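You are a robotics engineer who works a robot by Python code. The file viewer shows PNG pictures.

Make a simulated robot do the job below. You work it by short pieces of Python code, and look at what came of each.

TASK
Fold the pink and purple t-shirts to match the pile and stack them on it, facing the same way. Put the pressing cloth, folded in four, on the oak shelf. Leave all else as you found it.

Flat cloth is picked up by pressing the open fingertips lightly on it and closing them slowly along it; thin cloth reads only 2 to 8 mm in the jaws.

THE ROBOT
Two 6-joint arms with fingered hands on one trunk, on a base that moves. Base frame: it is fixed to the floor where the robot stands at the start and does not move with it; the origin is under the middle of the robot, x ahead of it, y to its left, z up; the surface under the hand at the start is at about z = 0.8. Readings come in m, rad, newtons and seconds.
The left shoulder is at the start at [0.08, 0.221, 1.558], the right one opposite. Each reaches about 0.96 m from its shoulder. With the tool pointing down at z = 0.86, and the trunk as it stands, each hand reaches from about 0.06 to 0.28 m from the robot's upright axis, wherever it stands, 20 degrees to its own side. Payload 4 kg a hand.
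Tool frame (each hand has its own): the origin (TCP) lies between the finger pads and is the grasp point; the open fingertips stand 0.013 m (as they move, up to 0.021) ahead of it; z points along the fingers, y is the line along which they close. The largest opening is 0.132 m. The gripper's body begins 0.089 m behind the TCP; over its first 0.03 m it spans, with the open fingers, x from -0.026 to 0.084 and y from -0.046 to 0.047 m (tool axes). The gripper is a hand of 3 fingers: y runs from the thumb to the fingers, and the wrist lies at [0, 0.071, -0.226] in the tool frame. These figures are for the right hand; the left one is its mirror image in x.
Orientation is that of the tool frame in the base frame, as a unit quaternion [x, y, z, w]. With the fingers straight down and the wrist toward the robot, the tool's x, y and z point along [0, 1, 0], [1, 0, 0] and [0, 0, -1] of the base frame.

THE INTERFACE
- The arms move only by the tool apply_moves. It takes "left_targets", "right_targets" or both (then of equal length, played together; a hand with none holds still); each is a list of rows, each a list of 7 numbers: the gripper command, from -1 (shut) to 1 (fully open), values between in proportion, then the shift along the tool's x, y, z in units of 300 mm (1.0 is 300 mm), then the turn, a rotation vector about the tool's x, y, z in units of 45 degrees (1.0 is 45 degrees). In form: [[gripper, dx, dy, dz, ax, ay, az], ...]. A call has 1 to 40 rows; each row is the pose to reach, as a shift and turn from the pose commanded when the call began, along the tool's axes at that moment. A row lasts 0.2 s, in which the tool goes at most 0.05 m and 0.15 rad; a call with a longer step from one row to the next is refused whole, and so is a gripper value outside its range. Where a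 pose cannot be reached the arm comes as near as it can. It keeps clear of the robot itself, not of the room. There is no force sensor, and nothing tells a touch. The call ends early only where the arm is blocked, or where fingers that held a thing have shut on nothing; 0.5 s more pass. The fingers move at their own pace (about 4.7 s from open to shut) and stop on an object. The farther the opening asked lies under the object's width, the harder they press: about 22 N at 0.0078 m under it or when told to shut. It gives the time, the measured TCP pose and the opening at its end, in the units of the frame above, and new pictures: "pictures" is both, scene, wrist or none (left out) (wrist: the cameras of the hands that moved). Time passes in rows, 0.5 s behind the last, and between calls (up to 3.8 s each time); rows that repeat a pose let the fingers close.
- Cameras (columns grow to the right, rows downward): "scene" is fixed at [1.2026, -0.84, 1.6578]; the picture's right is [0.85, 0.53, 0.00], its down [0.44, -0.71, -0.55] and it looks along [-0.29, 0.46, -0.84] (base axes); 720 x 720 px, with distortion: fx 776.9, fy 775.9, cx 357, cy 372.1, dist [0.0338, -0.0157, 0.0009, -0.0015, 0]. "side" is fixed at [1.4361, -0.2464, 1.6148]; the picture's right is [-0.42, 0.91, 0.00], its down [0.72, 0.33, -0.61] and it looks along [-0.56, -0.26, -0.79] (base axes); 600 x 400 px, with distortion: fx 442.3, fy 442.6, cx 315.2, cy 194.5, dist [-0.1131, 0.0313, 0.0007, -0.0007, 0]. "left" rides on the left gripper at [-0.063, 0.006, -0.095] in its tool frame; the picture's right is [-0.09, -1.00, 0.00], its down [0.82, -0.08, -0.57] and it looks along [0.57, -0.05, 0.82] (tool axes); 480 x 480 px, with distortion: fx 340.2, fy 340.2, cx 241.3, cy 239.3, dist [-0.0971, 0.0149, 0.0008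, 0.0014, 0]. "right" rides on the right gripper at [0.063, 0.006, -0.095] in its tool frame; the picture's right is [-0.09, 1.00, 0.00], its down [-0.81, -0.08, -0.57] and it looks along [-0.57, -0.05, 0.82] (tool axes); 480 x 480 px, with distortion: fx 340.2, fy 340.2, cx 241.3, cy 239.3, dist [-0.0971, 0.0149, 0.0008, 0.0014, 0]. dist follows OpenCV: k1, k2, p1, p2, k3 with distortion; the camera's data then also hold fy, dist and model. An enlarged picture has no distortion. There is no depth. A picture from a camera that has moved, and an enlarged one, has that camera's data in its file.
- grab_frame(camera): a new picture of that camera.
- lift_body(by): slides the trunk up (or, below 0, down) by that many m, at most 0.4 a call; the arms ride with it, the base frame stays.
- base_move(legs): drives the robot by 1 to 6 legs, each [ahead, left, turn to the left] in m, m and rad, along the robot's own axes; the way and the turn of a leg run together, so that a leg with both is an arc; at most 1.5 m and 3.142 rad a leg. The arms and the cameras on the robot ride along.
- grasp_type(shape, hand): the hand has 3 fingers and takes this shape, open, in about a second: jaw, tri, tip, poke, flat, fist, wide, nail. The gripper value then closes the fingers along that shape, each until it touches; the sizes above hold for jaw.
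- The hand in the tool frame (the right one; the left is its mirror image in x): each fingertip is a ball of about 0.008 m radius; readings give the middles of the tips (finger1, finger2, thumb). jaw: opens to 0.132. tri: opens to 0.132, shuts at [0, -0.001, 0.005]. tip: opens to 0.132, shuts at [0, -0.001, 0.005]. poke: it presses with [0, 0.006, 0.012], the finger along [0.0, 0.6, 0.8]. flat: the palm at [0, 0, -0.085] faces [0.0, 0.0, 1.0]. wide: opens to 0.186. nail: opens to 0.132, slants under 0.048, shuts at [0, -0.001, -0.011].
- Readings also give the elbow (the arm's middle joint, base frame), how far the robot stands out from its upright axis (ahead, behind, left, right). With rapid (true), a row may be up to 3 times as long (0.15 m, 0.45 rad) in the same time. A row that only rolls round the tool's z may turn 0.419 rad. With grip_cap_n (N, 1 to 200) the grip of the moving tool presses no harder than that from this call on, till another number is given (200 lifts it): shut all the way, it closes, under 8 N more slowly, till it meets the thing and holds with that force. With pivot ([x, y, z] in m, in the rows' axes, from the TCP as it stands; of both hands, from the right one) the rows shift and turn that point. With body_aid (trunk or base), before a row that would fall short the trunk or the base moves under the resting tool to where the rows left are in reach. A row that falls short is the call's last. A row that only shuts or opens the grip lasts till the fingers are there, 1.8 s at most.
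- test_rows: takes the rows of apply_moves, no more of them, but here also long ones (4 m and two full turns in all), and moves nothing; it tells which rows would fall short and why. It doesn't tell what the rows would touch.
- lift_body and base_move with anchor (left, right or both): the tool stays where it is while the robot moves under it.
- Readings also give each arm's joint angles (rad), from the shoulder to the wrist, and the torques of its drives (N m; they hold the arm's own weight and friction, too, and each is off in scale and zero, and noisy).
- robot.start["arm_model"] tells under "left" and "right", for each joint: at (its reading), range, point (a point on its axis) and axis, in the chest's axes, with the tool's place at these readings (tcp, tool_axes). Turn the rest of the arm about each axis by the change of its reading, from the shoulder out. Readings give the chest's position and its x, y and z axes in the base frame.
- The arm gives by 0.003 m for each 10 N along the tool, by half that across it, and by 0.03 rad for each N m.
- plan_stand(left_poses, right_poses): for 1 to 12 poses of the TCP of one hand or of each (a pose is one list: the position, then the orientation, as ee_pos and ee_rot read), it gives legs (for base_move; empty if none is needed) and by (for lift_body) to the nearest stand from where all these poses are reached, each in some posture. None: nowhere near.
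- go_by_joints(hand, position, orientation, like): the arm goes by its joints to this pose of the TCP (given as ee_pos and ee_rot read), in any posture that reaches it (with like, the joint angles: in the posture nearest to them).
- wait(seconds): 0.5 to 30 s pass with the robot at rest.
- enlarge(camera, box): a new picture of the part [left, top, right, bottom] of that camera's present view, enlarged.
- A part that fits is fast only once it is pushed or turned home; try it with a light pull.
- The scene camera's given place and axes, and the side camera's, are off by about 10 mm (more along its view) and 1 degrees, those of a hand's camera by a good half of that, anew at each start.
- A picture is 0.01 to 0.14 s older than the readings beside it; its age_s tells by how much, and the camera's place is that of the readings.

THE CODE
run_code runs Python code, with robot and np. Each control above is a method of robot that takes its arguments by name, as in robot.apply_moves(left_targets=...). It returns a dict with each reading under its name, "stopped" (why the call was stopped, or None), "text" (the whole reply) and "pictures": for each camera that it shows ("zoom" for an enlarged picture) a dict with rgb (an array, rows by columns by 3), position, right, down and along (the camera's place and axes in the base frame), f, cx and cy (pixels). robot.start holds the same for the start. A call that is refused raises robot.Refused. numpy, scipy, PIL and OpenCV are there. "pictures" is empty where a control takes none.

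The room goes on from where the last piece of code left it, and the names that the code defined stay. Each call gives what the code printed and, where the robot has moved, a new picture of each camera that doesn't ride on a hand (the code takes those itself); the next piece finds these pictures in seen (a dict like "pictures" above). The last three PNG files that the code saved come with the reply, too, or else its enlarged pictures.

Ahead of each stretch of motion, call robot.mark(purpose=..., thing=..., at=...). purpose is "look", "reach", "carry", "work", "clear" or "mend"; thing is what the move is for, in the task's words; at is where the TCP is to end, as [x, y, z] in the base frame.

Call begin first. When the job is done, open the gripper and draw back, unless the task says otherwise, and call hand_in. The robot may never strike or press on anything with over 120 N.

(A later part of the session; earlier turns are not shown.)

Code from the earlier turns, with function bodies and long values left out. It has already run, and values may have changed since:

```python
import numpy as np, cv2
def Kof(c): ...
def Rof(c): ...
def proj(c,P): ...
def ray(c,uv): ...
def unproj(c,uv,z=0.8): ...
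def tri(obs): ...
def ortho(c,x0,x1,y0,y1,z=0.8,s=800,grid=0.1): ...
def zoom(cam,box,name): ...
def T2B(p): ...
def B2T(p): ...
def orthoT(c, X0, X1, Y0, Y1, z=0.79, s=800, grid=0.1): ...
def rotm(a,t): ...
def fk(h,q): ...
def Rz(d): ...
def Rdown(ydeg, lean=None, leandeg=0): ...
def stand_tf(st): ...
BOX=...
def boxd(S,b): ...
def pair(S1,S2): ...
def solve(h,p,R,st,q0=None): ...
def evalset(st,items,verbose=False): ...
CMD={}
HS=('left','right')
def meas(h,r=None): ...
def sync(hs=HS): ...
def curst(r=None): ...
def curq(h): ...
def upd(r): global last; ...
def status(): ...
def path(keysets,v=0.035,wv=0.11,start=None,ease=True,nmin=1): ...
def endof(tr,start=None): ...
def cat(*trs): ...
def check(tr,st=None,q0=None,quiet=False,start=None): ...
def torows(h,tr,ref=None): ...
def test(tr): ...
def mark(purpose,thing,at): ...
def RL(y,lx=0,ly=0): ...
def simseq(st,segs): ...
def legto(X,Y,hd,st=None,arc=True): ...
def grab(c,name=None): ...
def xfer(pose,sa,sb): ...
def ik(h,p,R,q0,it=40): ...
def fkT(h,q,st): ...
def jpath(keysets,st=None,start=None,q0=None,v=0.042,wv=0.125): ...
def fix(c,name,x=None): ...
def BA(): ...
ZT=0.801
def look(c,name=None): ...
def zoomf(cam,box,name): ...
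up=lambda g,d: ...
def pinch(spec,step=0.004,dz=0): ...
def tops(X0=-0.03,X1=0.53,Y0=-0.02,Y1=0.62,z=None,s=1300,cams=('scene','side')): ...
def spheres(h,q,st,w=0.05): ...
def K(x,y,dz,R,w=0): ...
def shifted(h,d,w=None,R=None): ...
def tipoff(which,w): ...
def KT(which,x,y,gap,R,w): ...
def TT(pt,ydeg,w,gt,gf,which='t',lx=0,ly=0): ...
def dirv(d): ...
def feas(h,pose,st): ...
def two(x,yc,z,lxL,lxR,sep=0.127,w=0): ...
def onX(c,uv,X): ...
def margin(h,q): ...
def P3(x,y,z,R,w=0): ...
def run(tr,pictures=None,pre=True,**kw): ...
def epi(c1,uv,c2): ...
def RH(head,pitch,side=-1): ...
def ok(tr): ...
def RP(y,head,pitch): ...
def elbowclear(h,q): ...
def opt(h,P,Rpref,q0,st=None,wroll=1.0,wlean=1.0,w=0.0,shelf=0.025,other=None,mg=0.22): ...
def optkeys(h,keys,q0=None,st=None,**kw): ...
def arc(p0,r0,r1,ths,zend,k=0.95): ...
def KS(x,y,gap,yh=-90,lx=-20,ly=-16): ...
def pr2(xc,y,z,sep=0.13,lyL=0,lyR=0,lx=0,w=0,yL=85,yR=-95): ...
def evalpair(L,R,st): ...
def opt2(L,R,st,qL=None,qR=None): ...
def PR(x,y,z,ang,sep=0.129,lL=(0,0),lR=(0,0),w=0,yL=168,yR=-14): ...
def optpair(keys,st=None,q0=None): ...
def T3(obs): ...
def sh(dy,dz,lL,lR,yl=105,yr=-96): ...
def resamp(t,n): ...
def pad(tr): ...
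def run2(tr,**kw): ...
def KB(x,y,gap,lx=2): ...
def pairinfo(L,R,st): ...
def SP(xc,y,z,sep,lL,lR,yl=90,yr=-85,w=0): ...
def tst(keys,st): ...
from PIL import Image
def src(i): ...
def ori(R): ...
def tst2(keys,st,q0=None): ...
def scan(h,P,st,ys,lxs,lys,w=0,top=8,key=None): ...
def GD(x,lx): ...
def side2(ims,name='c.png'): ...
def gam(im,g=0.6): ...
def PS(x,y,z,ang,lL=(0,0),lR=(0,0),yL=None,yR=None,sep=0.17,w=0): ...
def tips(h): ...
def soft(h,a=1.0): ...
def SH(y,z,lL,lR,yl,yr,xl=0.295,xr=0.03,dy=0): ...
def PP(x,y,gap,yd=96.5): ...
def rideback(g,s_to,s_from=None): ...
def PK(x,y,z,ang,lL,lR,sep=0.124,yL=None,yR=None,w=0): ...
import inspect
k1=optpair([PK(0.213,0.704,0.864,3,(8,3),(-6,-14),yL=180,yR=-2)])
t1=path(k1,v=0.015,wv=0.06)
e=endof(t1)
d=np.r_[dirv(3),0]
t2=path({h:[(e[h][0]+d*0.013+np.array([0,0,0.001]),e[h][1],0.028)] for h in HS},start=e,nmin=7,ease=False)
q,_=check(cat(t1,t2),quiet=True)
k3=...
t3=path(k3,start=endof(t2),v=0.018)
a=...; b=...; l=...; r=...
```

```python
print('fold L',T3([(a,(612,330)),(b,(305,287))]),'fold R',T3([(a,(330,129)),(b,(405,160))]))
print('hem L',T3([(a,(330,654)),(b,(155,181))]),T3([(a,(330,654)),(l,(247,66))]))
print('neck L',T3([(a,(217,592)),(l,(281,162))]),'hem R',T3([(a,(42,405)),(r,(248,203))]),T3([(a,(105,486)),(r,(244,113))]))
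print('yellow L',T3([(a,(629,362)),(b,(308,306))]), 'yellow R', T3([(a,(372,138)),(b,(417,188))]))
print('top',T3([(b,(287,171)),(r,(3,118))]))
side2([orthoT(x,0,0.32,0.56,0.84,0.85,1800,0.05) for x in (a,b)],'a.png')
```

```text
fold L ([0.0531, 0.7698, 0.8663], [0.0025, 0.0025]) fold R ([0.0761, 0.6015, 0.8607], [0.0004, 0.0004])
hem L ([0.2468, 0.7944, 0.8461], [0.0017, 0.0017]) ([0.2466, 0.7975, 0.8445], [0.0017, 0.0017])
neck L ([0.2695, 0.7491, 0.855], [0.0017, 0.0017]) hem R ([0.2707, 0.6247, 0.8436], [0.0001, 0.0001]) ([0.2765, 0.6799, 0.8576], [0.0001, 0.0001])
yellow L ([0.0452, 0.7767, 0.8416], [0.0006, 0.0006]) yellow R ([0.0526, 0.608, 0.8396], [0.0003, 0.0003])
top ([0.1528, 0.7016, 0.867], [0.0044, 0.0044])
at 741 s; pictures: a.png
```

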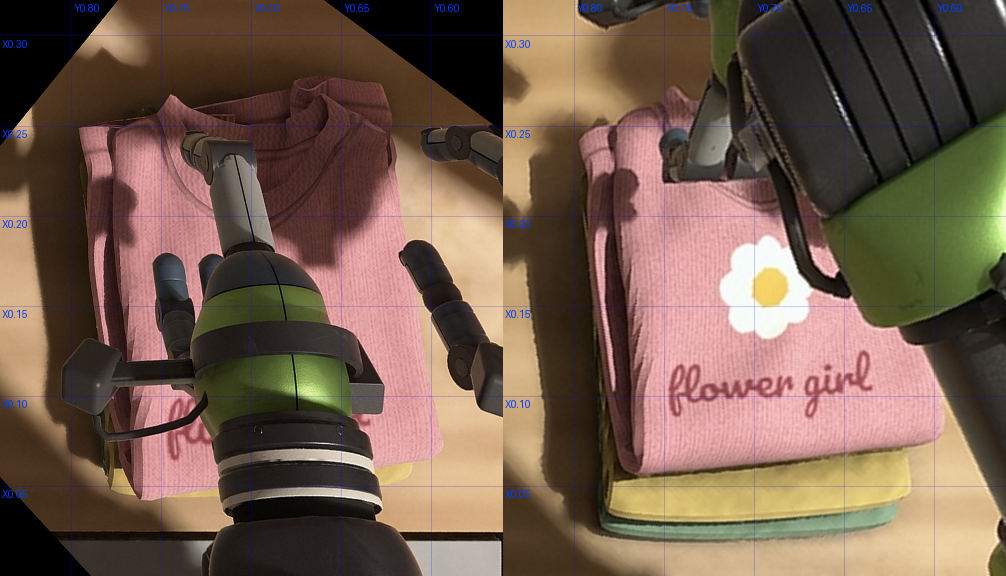

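```python
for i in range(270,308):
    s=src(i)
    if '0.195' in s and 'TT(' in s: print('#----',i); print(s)
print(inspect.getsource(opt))
za,zb=tops(0.25,0.62,0.0,0.40,ZT+0.02,1500)
```

```text
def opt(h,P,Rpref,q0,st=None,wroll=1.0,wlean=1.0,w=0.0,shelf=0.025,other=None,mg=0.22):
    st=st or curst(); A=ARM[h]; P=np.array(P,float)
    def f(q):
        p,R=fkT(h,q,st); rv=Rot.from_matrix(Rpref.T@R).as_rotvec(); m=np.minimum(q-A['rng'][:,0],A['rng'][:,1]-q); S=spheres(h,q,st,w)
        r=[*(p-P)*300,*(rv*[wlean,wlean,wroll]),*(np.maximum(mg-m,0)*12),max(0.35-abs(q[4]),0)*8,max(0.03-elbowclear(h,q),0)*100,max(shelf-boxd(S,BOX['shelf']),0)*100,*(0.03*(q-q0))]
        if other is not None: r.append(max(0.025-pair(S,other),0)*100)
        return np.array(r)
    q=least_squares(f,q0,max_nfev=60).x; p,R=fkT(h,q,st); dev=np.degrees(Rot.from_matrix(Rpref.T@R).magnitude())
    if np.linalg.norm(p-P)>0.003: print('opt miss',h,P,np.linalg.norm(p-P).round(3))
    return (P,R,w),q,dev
at 741 s; pictures: a.png, b.png
```

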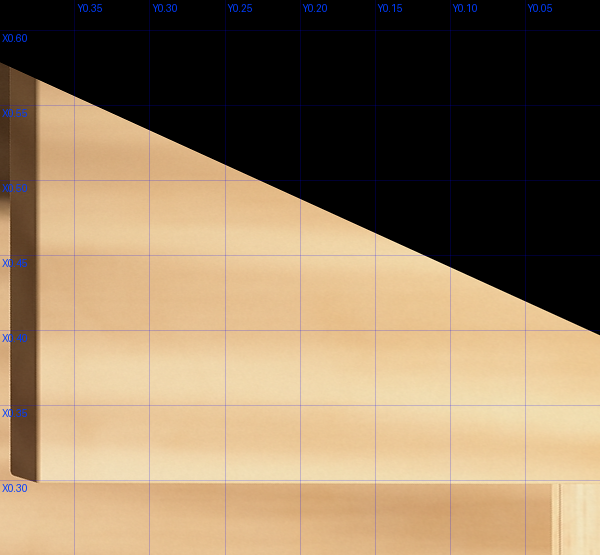

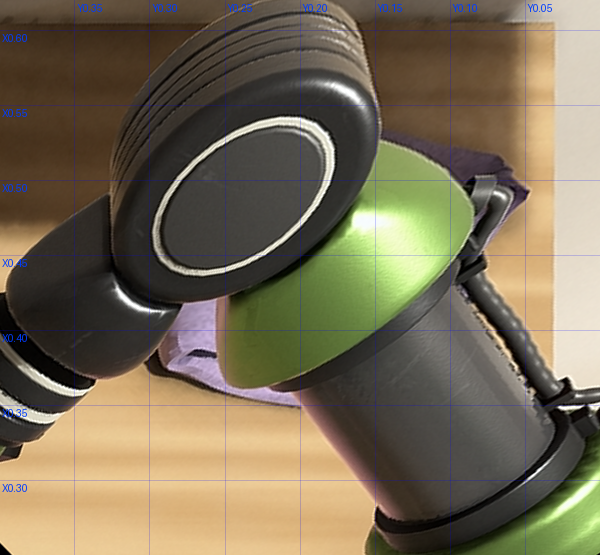

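```python
st=curst()
def GD(x,y,lx,yd=-90,ly=0): return TT((x,y),yd,0.07,0.007,0.0082,'m',lx=lx)
for cz in (1.365,1.42,1.47,1.5):
    s=(st[0],st[1],st[2],cz); print(cz)
    for x,y,lx in [(0.44,0.19,-38),(0.44,0.19,-32),(0.33,0.22,-24),(0.2,0.28,-10),(0.17,0.33,-10)]:
        g=GD(x,y,lx); q,e=solve('right',g[0],g[1],s); print('  ',x,y,lx,feas('right',g,s),int(1000*boxd(spheres('right',q,s,0.07),BOX['shelf'])),int(1000*elbowclear('right',q)),end=';')
    print()
    for xc,yi in [(0.17,0.16),(0.17,0.22),(0.17,0.28),(0.19,0.25)]:
        gL=TT((xc+0.061,yi),90,0.054,0.0006,0.005,'f',lx=5); gR=TT((xc-0.061,yi),-92,0.054,0.005,0.0006,'t',lx=-5); print('    ',xc,yi,evalpair(gL,gR,s))
```

```text
1.365
   0.44 0.19 -38 0.92/2 63 157;   0.44 0.19 -32 0.84/4 42 174;   0.33 0.22 -24 0.70/2 91 117;   0.2 0.28 -10 0.55/2 157 98;   0.17 0.33 -10 0.57/2 186 103;
     0.17 0.16 0.51,0.31,p11,s72,e7
     0.17 0.22 0.60,0.32,p11,s72,e55
     0.17 0.28 0.50,0.37,p11,s72,e92
     0.19 0.25 0.61,0.38,p11,s55,e73
1.42
   0.44 0.19 -38 1.08/4 63 159;   0.44 0.19 -32 0.97/4 42 175;   0.33 0.22 -24 0.85/2 91 115;   0.2 0.28 -10 0.70/2 157 97;   0.17 0.33 -10 0.72/2 186 103;
     0.17 0.16 Xl
     0.17 0.22 0.05,0.48,p11,s72,e55
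     0.17 0.28 0.58,0.53,p11,s72,e92
     0.19 0.25 Xl
1.47
   0.44 0.19 -38 1.20/4 63 168;   0.44 0.19 -32 1.10/4 42 183;   0.33 0.22 -24 1.00/4 91 119;   0.2 0.28 -10 0.85/2 157 97;   0.17 0.33 -10 0.85/5 186 103;
     0.17 0.16 Xl
     0.17 0.22 Xl
     0.17 0.28 Xl
     0.19 0.25 Xl
1.5
   0.44 0.19 -38 1.13/2 63 177;   0.44 0.19 -32 1.11/2 42 192;   0.33 0.22 -24 1.08/4 91 123;   0.2 0.28 -10 0.95/2 157 99;   0.17 0.33 -10 0.90/5 186 104;
     0.17 0.16 Xl
     0.17 0.22 Xl
     0.17 0.28 Xl
     0.19 0.25 Xl
at 741 s; pictures: none, as the robot has not moved
```

```python
for cz in (1.365,1.40):
    s=(st[0],st[1],st[2],cz)
    gL=TT((0.231,0.28),90,0.054,0.0006,0.005,'f',lx=5); gR=TT((0.109,0.28),-92,0.054,0.005,0.0006,'t',lx=-5)
    keys=[(gL,gR),PK(0.17,0.29,0.87,-90,(2,12),(-7,2),yL=90,yR=-92),PK(0.17,0.36,0.96,-88,(-4,22),(-14,2),yL=90,yR=-90),PK(0.17,0.45,1.04,-70,(-15,24),(-22,-2)),PK(0.13,0.58,1.075,-40,(-24,12),(-32,-12)),PK(0.065,0.696,1.065,-10,(-24,5),(-33,-17),yL=172,yR=-16),PK(0.12,0.698,1.0,-6,(-17,4),(-23,-13),yL=175,yR=-10),PK(0.213,0.704,0.89,3,(8,3),(-6,-14),yL=180,yR=-2),PK(0.25,0.706,0.89,3,(6,3),(-11,-15),yL=180,yR=-4,w=0.028)]
    tst2(keys,s)
```

```text
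[-0.284, 0.19, 32.02, 1.365]
    ((90, 5, -5), (-93, -12, -2), '')
    ((90, 2, 12), (-93, -12, 0), '')
    ((91, -6, 23), (-93, -15, 3), '')
    ((104, -16, 25), (-77, -22, -2), '')
    ((134, -24, 13), (-50, -33, -15), '')
    ((172, -24, 5), (-27, -37, -24), '')
    ((175, -17, 4), (-18, -26, -19), '')
    ((180, 8, 3), (-3, -6, -14), '')
    ((180, 6, 3), (-5, -11, -15), '')
    [ 0.03  0.83  0.8   0.39 -1.17  2.5 ] [-0.39  0.89  0.66  0.58 -1.63  0.94]
[-0.284, 0.19, 32.02, 1.4]
    ((90, 5, -5), (-93, -12, -2), '')
    ((90, 2, 12), (-93, -12, 0), '')
    ((89, -4, 22), (-90, -14, 2), '')
    ((104, -16, 25), (-77, -22, -2), '')
    ((134, -24, 13), (-50, -32, -13), '')
    ((172, -24, 5), (-23, -35, -20), '')
    ((175, -17, 4), (-14, -24, -15), '')
    ((180, 8, 3), (-3, -6, -14), '')
    ((180, 6, 3), (-5, -11, -15), '')
    [ 0.03  0.85  0.65  0.41 -1.05  2.45] [-0.39  0.94  0.45  0.58 -1.5   0.85]
at 741 s; pictures: none, as the robot has not moved
```

```python
mark('reach','purple t-shirt',(0.44,0.19,0.825))
upd(robot.lift_body(by=0.035)); sync()
tr=path({'right':[P3(0.225,0.50,0.98,RL(-45,-20,-10),0.06),P3(0.29,0.30,0.95,RL(-85,-28,-2),0.07),P3(0.385,0.195,0.895,RL(-90,-36,0),0.07)]},v=0.042)
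if ok(tr):
    run(tr); status(); r=look('right','r.png'); b=zoomf('side',[300,40,440,140],'b.png'); l=look('left','l.png')
```

```text
n 18 err 0.000(0,right) shelf 0.038(14,right) pair 0.027(0,) wall 0.225(17,right) table 0.096(17,right) lim 0.259(1,r4) dq 0.123(2,right)
left pos [0.2324 0.7606 0.9747] err [-0.4 -1.2  0.9] rot err 0.2 w 0.0483 q [ 0.1   0.56  1.35  0.58 -1.21  2.49]
right pos [0.3849 0.1941 0.8951] err [-0.1 -0.9  0.1] rot err 0.3 w 0.0687 q [ 0.35 -0.06  1.9   0.62 -1.18  1.5 ]
stand [-0.284  0.19  32.02   1.399] t 747.0
at 747 s; pictures: scene, side, r.png, b.png, l.png
```

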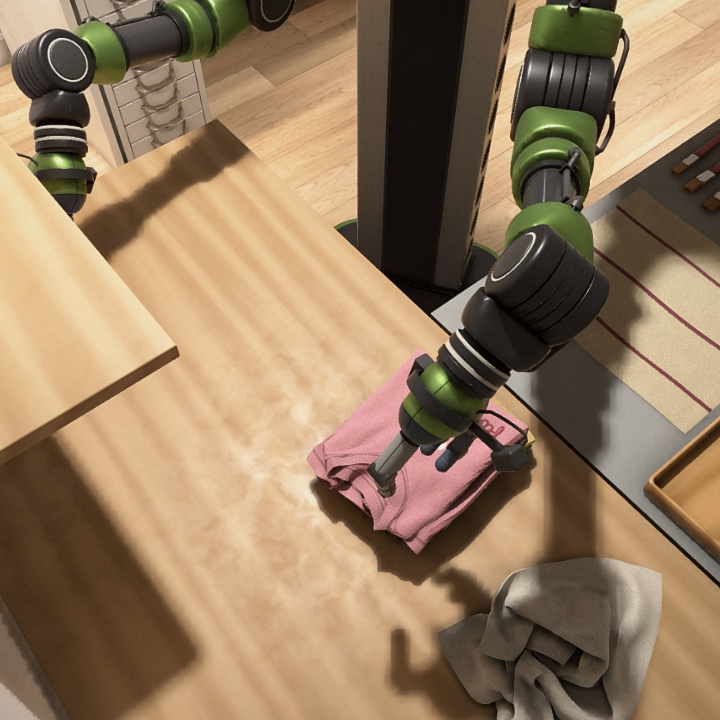

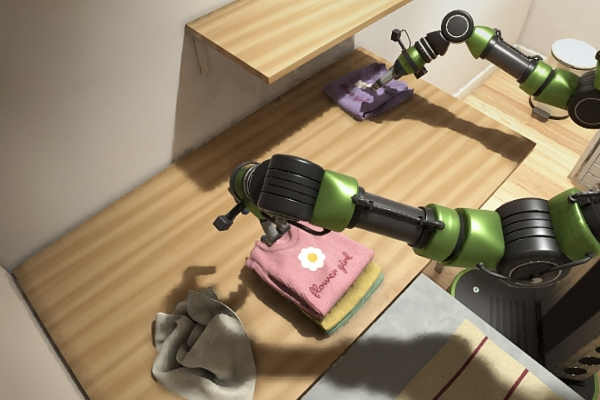

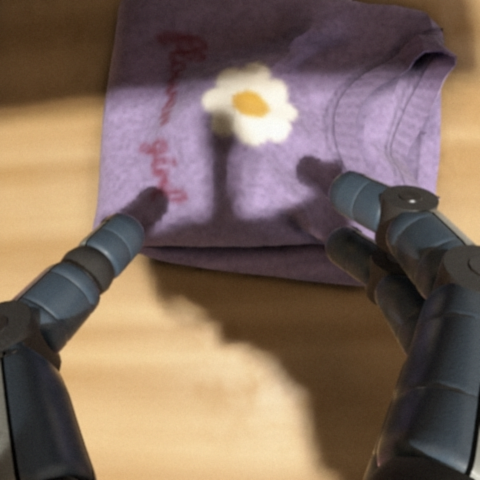

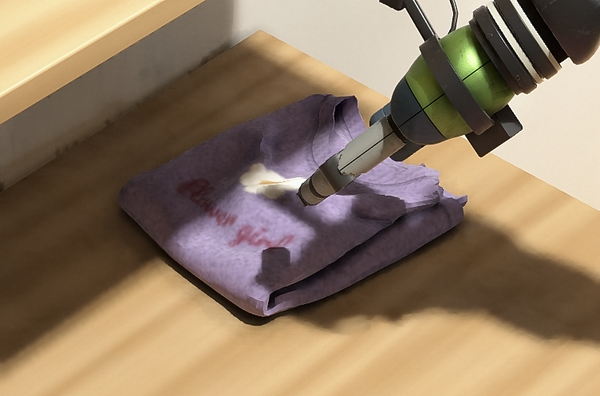

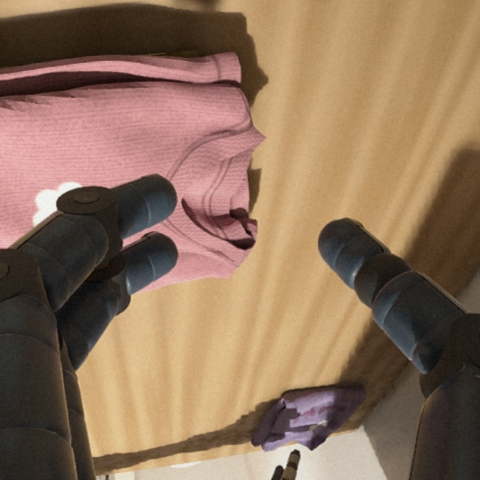

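```python
side2([orthoT(x,0.30,0.60,0.02,0.34,0.822,1600,0.05) for x in (r,b)],'a.png')
print(T3([(r,(251,104)),(b,(268,183))]),T3([(r,(455,62)),(b,(356,98))]))
```

```text
([0.4627, 0.1855, 0.8285], [0.0003, 0.0003]) ([0.4752, 0.071, 0.8391], [0.0009, 0.0009])
at 747 s; pictures: a.png
```

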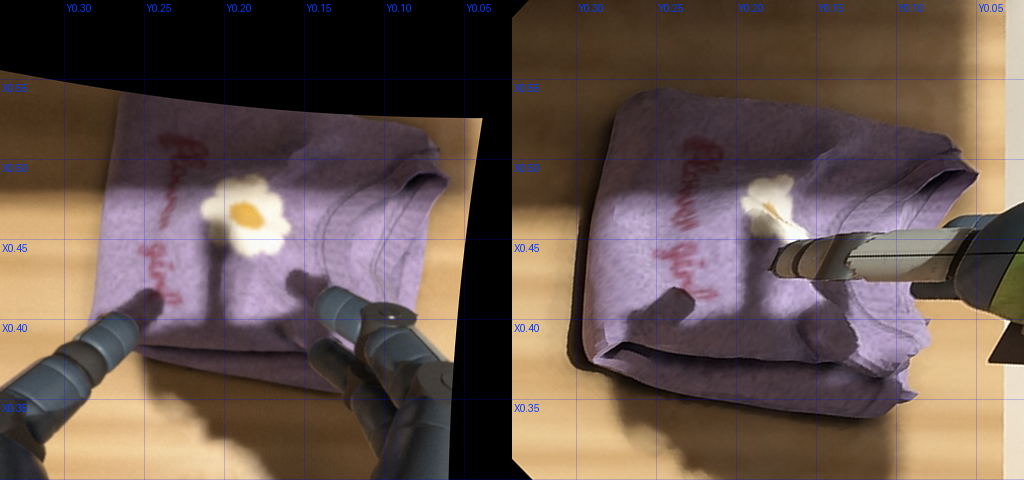

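```python
def GD(x,y,lx,yd=-90): return TT((x,y),yd,0.07,0.007,0.0082,'m',lx=lx)
g0=GD(0.443,0.183,-36,-96)
t1=path({'right':[(g0[0]+np.array([-0.008,0,0.035]),g0[1],0.07),g0]},v=0.022)
t2=path({'right':[GD(0.36,0.195,-29,-95),GD(0.26,0.25,-19,-91),GD(0.168,0.305,-11,-88)]},start=endof(t1),v=0.02)
if ok(cat(t1,t2)):
    run(t1); print(tips('right')); status()
    mark('carry','purple t-shirt, slide out from under the shelf',(0.168,0.305,0.822)); run(t2); status()
    r=look('right','r.png'); za,zb=tops(0.02,0.34,0.14,0.48,ZT+0.02,1700)
```

```text
n 25 err 0.000(6,right) shelf 0.034(3,right) pair 0.306(24,) wall 0.168(6,right) table 0.025(6,right) lim 0.612(24,r2) dq 0.072(2,right)
[[0.4478 0.1405 0.8338]
 [0.4286 0.1414 0.8201]
 [0.4462 0.226  0.819 ]]
left pos [0.2317 0.7607 0.9749] err [-1.1 -1.1  1.1] rot err 0.1 w 0.0483 q [ 0.1   0.56  1.35  0.58 -1.21  2.49]
right pos [0.4395 0.1838 0.8261] err [-0.9  0.2  2.4] rot err 0.3 w 0.0683 q [ 0.32  0.08  1.57  0.5  -0.97  1.51]
stand [-0.284  0.19  32.02   1.4  ] t 748.9
left pos [0.2322 0.7608 0.9747] err [-0.6 -1.1  0.9] rot err 0.2 w 0.0483 q [ 0.1   0.56  1.35  0.58 -1.21  2.49]
right pos [0.1683 0.3054 0.8244] err [1.2 0.2 2.2] rot err 0.3 w 0.0693 q [-0.16 -0.22  1.98  0.4  -1.21  2.15]
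stand [-0.284  0.19  32.02   1.399] t 753.0
at 753 s; pictures: scene, side, r.png, a.png, b.png
```

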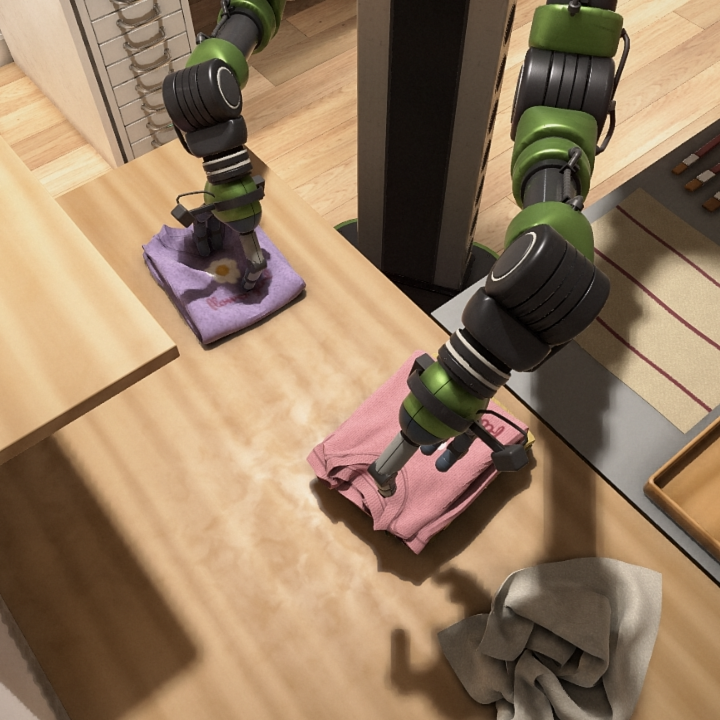

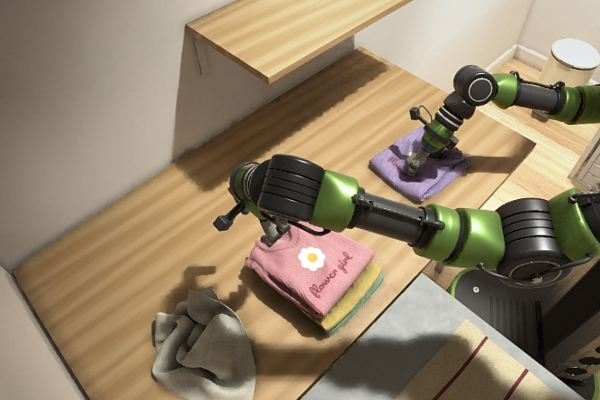

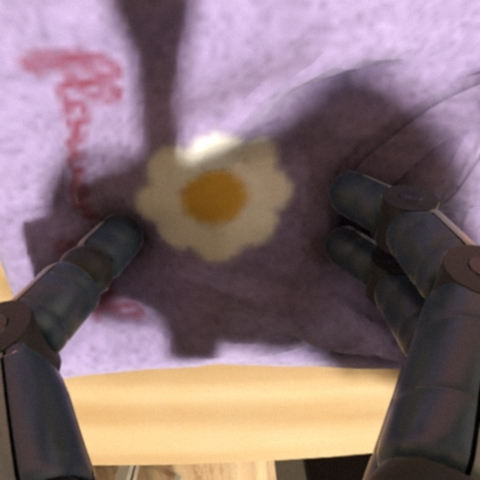

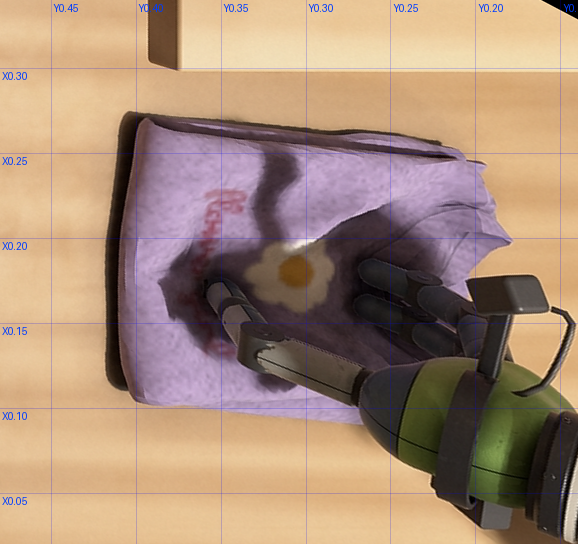

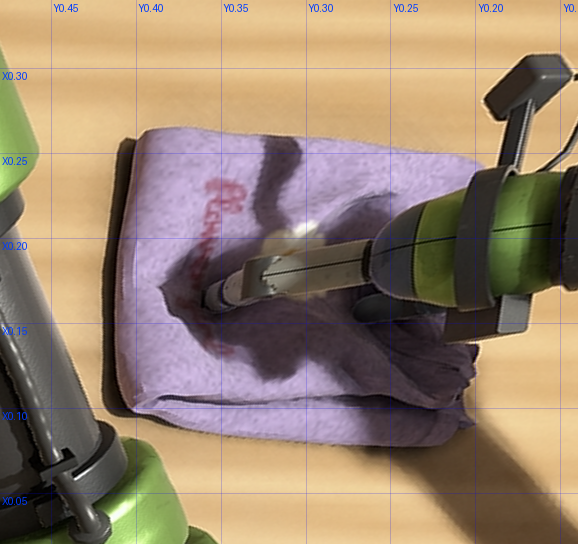

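```python
pr,Rr,_=CMD['right']
tr=path({'right':[(pr+np.array([-0.003,0,0.04]),Rr,0.066),P3(0.13,0.27,0.89,RL(-91,-11,-2),0.058),P3(0.11,0.235,0.89,RL(-93,-11,-2),0.054)],
         'left':[P3(0.225,0.64,0.985,RL(150,-11,3),0.05),P3(0.225,0.45,0.96,RL(112,-5,6),0.054),P3(0.232,0.29,0.915,RL(90,3,8),0.054)]},v=0.042)
if ok(tr):
    mark('reach','purple t-shirt, open end',(0.11,0.225,0.817)); run(tr); status()
    l=look('left'); r=look('right'); side2([Image.fromarray(x['rgb']) for x in (l,r)])
    side2([orthoT(x,0.04,0.31,0.15,0.44,0.82,1700,0.05) for x in (l,r)],'a.png'); b=zoomf('side',[350,110,490,210],'b.png')
```

```text
n 17 err 0.000(4,right) shelf 0.067(16,left) pair 0.050(16,) wall 0.299(16,left) table 0.034(0,right) lim 0.233(16,r2) dq 0.096(14,left)
left pos [0.2334 0.2888 0.9141] err [ 1.4 -1.2 -0.9] rot err 0.3 w 0.0525 q [-0.62  0.56  1.19  0.84 -1.69  1.78]
right pos [0.11   0.2341 0.8907] err [-0.  -0.9  0.7] rot err 0.3 w 0.054 q [-0.04 -0.5   2.35  0.5  -1.26  2.13]
stand [-0.284  0.19  32.02   1.399] t 757.5
at 758 s; pictures: scene, side, c.png, a.png, b.png
```

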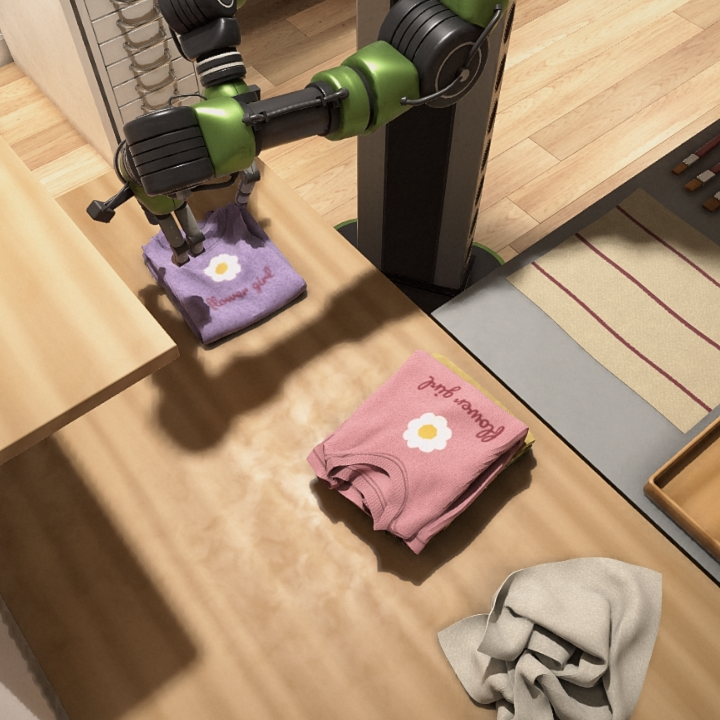

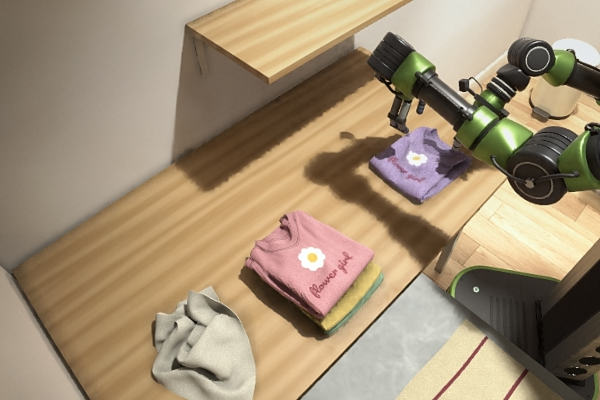

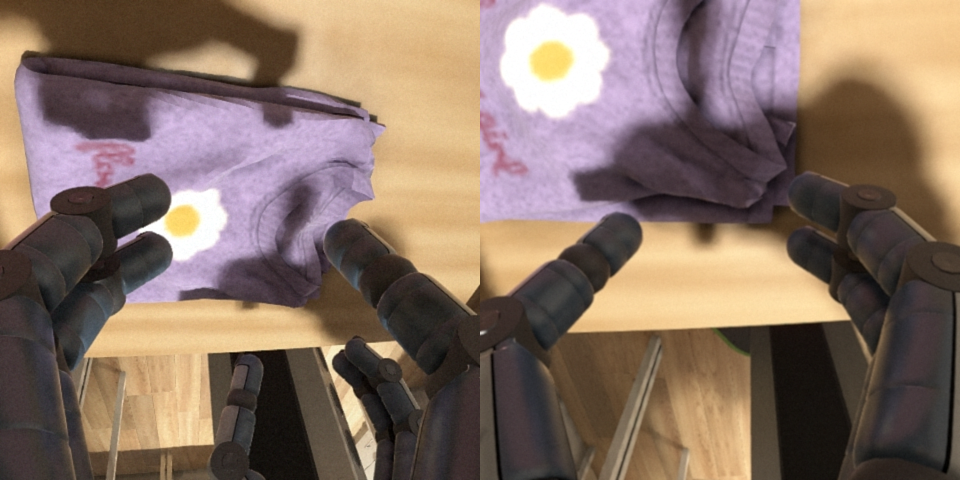

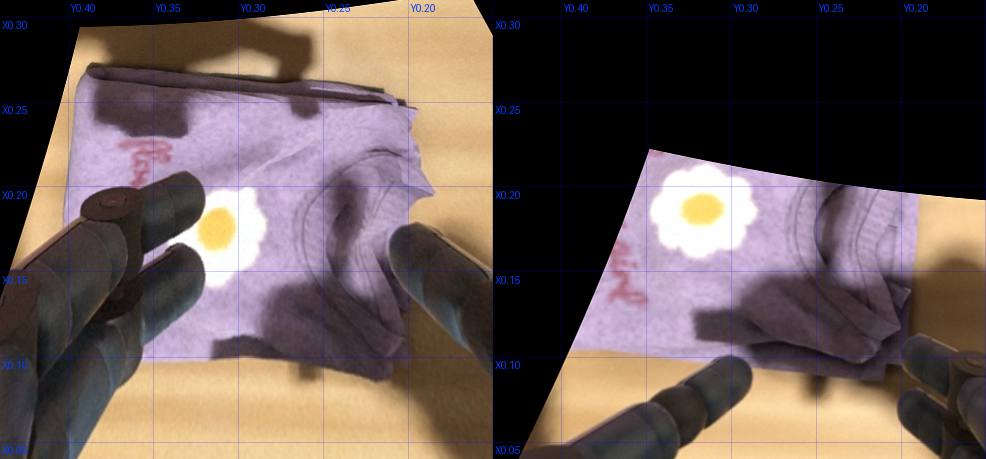

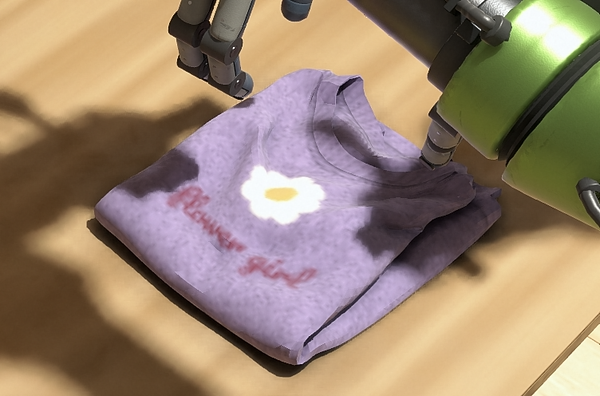

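```python
st=curst()
gL=TT((0.230,0.253),89,0.058,0.0006,0.005,'f',lx=5); gR=TT((0.113,0.255),-93,0.058,0.005,0.0006,'t',lx=-9)
print(pairinfo(gL,gR,st),evalpair(gL,gR,st))
tr=path({'left':[(gL[0]+np.array([0.002,0.006,0.035]),RL(89,5,0),0.058),gL],'right':[(gR[0]+np.array([-0.001,0,0.03]),RL(-93,-10,-2),0.058),gR]},v=0.018)
e=endof(tr)
if ok(tr):
    run(tr); print(tips('left'),tips('right')); l0=look('left'); r0=look('right')
    side2([Image.fromarray(x['rgb']) for x in (l0,r0)],'a.png')
```

```text
(14, 16, 17, np.float64(0.43), 74) 0.65,0.43,p14,s73,e84
n 10 err 0.000(0,left) shelf 0.060(5,left) pair 0.014(9,) wall 0.295(6,left) table 0.025(9,left) lim 0.234(0,r2) dq 0.073(7,left)
[[0.2433 0.2539 0.816 ]
 [0.22   0.2525 0.8178]
 [0.2302 0.1785 0.8108]] [[0.1212 0.1816 0.8155]
 [0.097  0.1836 0.8111]
 [0.1127 0.2565 0.817 ]]
at 760 s; pictures: scene, side, a.png
```

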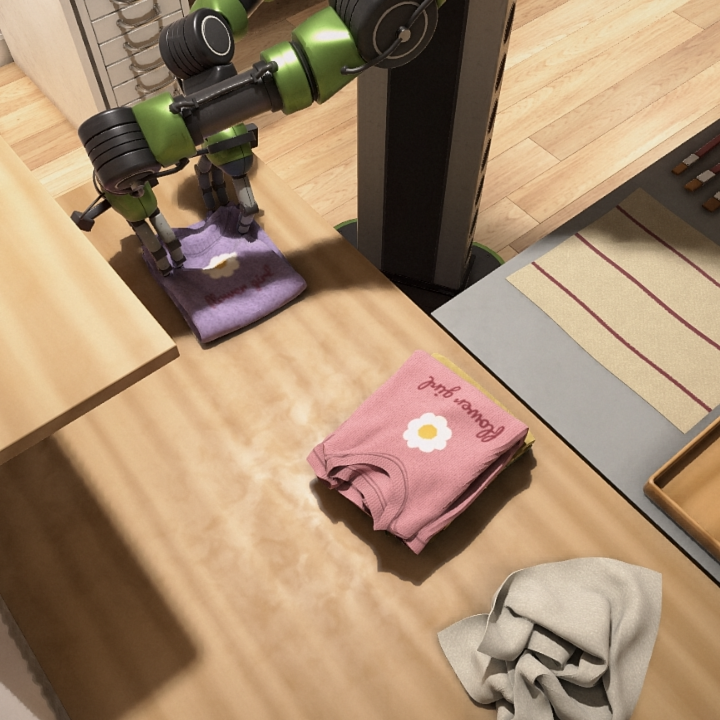

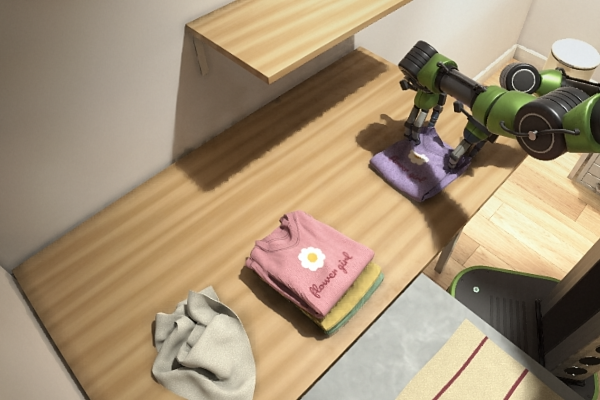

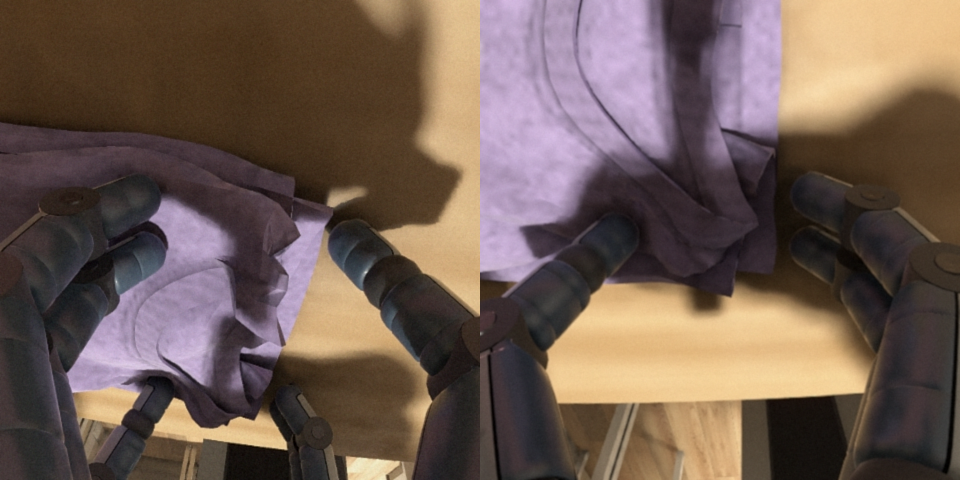

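```python
run(pinch({'left':0.7,'right':-0.7}),grip_cap_n=18); status(); l=look('left'); r=look('right')
side2([Image.fromarray(x['rgb']) for x in (l,r)],'b.png')
```

```text
left pos [0.2315 0.2328 0.8191] err [ 1.4 -1.7  2.3] rot err 0.3 w 0.0151 q [-0.79  0.68  0.76  0.62 -1.41  1.73]
right pos [0.111  0.2355 0.8187] err [-0.5 -1.4  1.5] rot err 0.2 w 0.012 q [-0.04 -0.48  2.14  0.52 -1.12  2.06]
stand [-0.284  0.19  32.02   1.399] t 764.0
at 764 s; pictures: scene, side, b.png
```

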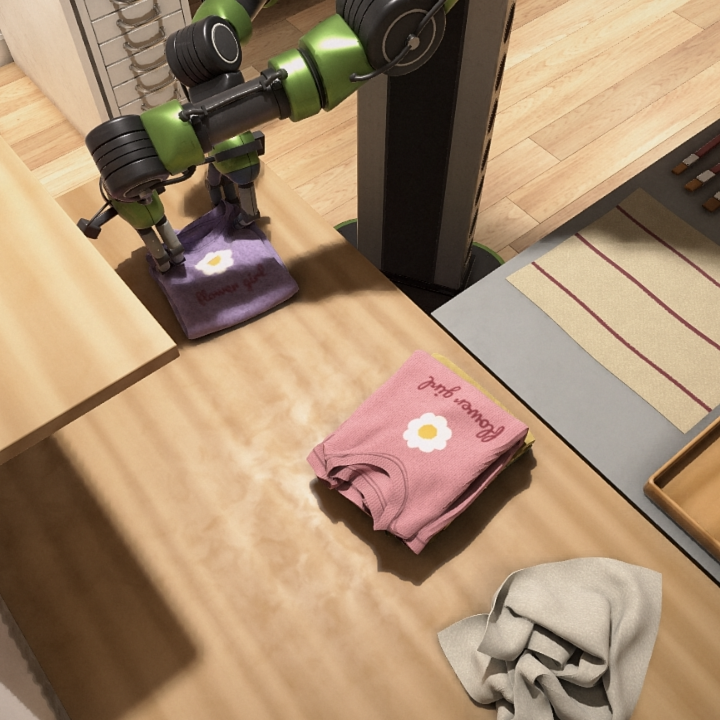

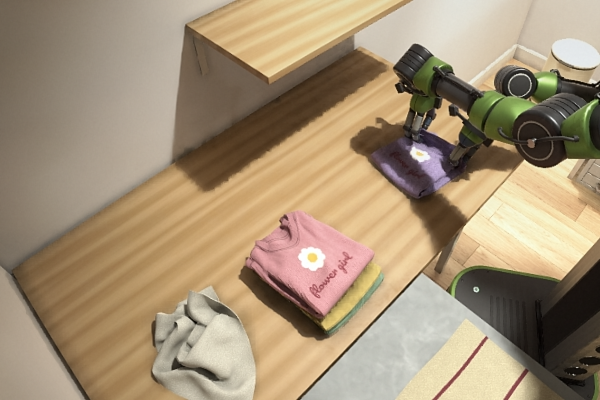

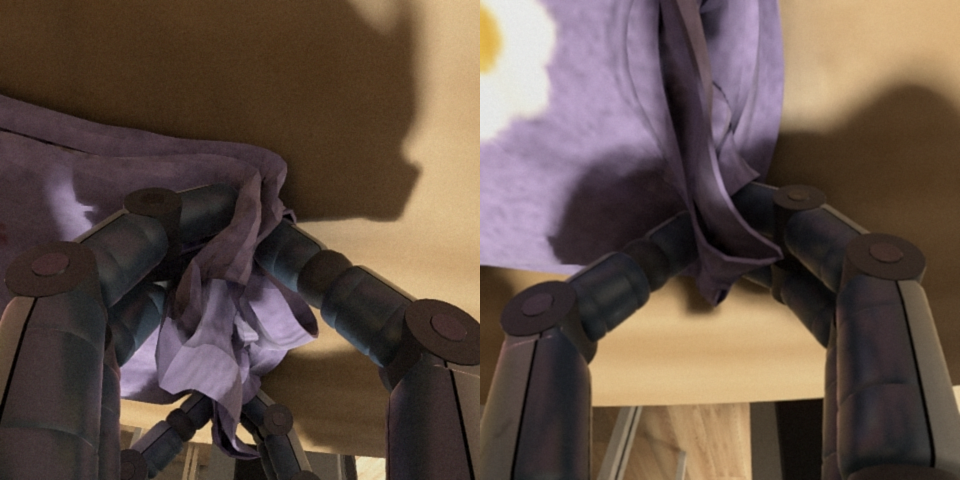

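```python
sp=0.119
keys=[PK(0.171,0.25,0.87,-90,(3,8),(-10,1),sp,yL=89,yR=-93),PK(0.172,0.31,0.955,-88,(-3,20),(-14,2),sp,yL=90,yR=-91),PK(0.172,0.40,1.035,-76,(-13,25),(-21,0),sp)]
ks=optpair(keys); print([ori(k[1]) for h in ks for k in ks[h]]); tr=path(ks,v=0.03)
if ok(tr):
    mark('carry','purple t-shirt',(0.205,0.64,0.89)); run(tr); status()
    a=zoomf('scene',[80,60,400,380],'a.png'); b=zoomf('side',[320,40,560,240],'b.png'); l=look('left'); r=look('right'); side2([Image.fromarray(x['rgb']) for x in (l,r)])
```

```text
dev ['0/4', '0/9', '0/2'] [-0.27  0.48  1.55  1.22 -1.76  1.84] [-0.53  0.05  2.35  0.12 -1.72  2.46]
[(89, 3, 8), (89, -3, 20), (98, -14, 25), (-94, -15, 0), (-95, -19, 10), (-83, -20, 3)]
n 12 err 0.000(11,left) shelf 0.056(7,left) pair 0.015(0,) wall 0.297(0,left) table 0.033(0,right) lim 0.199(8,r2) dq 0.121(3,right)
left pos [0.2294 0.4138 1.0351] err [-0.3 -0.6  0.1] rot err 0.5 w 0.0137 q [-0.28  0.46  1.58  1.21 -1.76  1.86]
right pos [0.1142 0.3854 1.0354] err [-0.1 -0.2  0.4] rot err 0.2 w 0.0113 q [-0.54  0.04  2.37  0.11 -1.73  2.47]
stand [-0.284  0.19  32.02   1.399] t 767.0
at 768 s; pictures: scene, side, a.png, b.png, c.png
```

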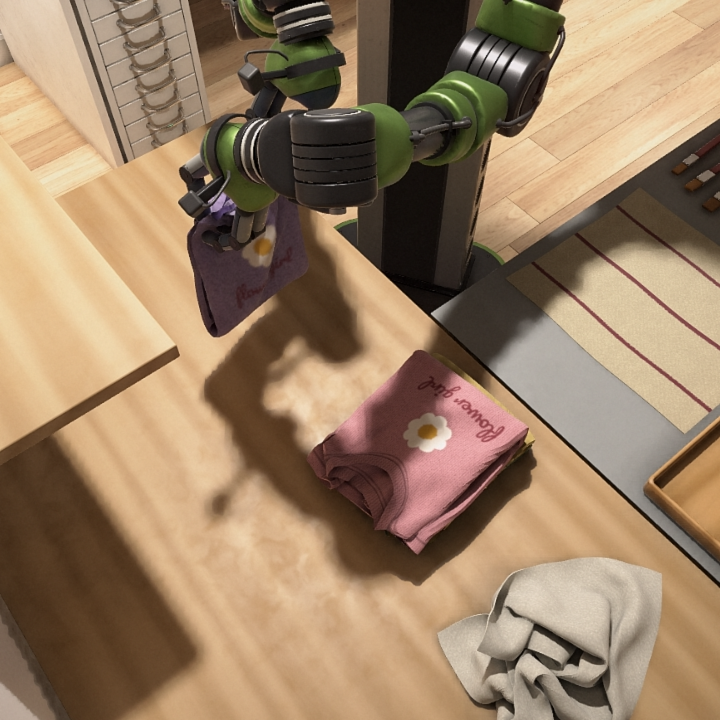

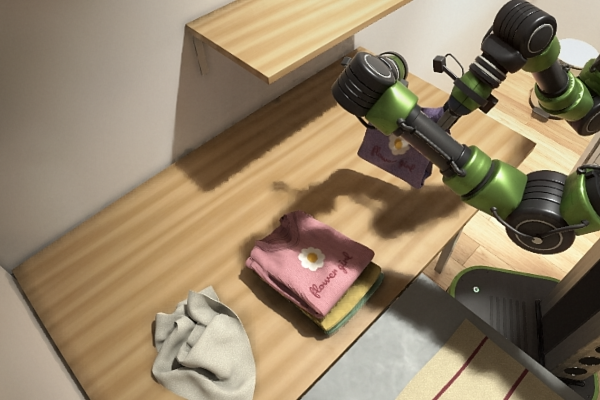

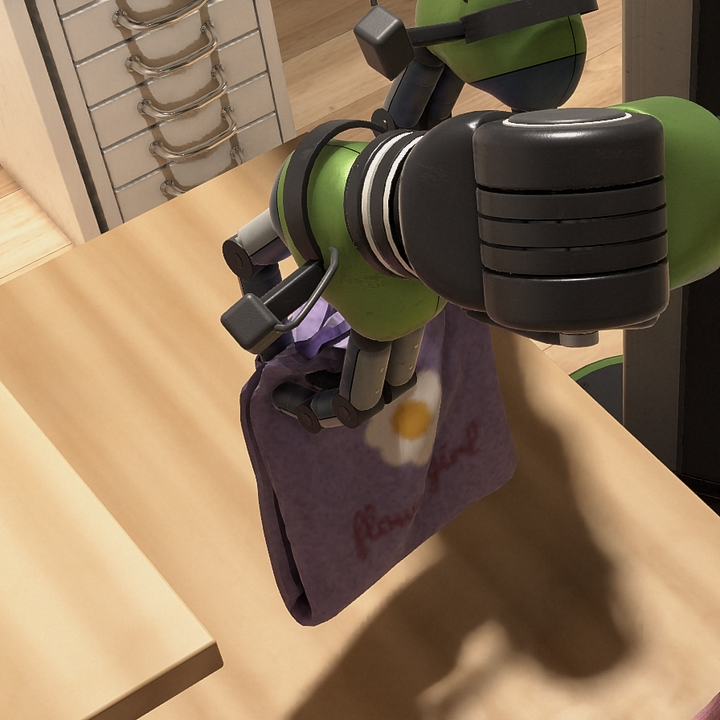

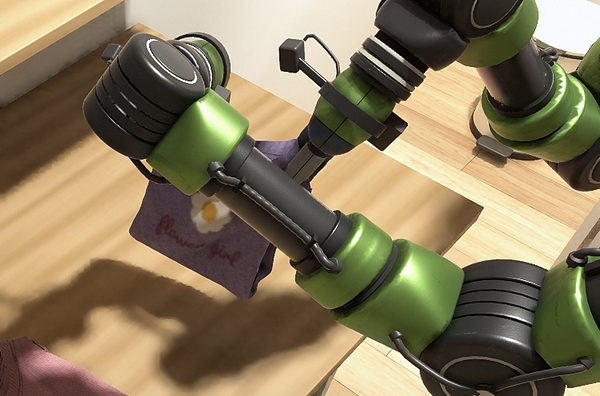

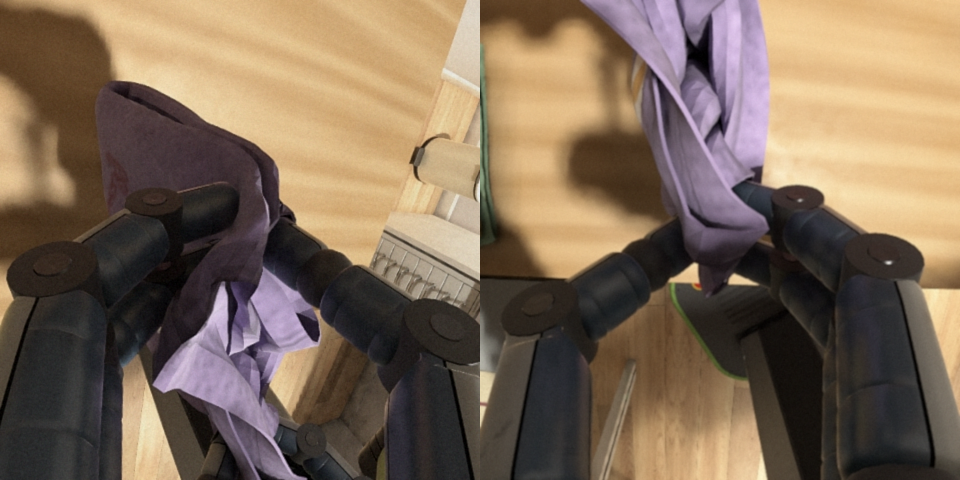

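```python
print(T3([(a,(307,625)),(b,(130,234))]),T3([(a,(513,478)),(b,(246,298))]))
keys=[PK(0.145,0.54,1.075,-46,(-22,14),(-30,-10),sp),PK(0.078,0.693,1.062,-11,(-23,5),(-33,-18),sp,yL=170,yR=-20)]
ks=optpair(keys); print([ori(k[1]) for h in ks for k in ks[h]]); tr=path(ks,v=0.03)
if ok(tr):
    run(tr); status()
    a=zoomf('scene',[290,240,600,550],'a.png'); b=zoomf('side',[220,170,420,370],'b.png'); l=look('left'); r=look('right'); side2([Image.fromarray(x['rgb']) for x in (l,r)])
```

```text
([0.2663, 0.4401, 0.876], [0.0022, 0.0022]) ([0.1092, 0.4172, 0.8653], [0.0002, 0.0002])
dev ['0/0', '0/0'] [ 0.37  0.34  1.9   0.93 -1.54  2.38] [-0.8   0.5   1.73  0.22 -1.75  1.63]
[(128, -22, 15), (170, -23, 5), (-55, -30, -11), (-26, -34, -20)]
n 15 err 0.000(0,right) shelf 0.071(0,left) pair 0.028(0,) wall 0.301(14,left) table 0.173(0,right) lim 0.224(0,r2) dq 0.072(6,right)
left pos [0.0882 0.7502 1.0631] err [-1.1 -1.2  1.1] rot err 0.3 w 0.0122 q [ 0.37  0.32  1.93  0.93 -1.54  2.39]
right pos [0.066  0.6339 1.0623] err [-0.7 -0.7  0.3] rot err 0.4 w 0.009 q [-0.81  0.48  1.77  0.22 -1.76  1.64]
stand [-0.284  0.19  32.02   1.399] t 774.3
at 774 s; pictures: scene, side, a.png, b.png, c.png
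```

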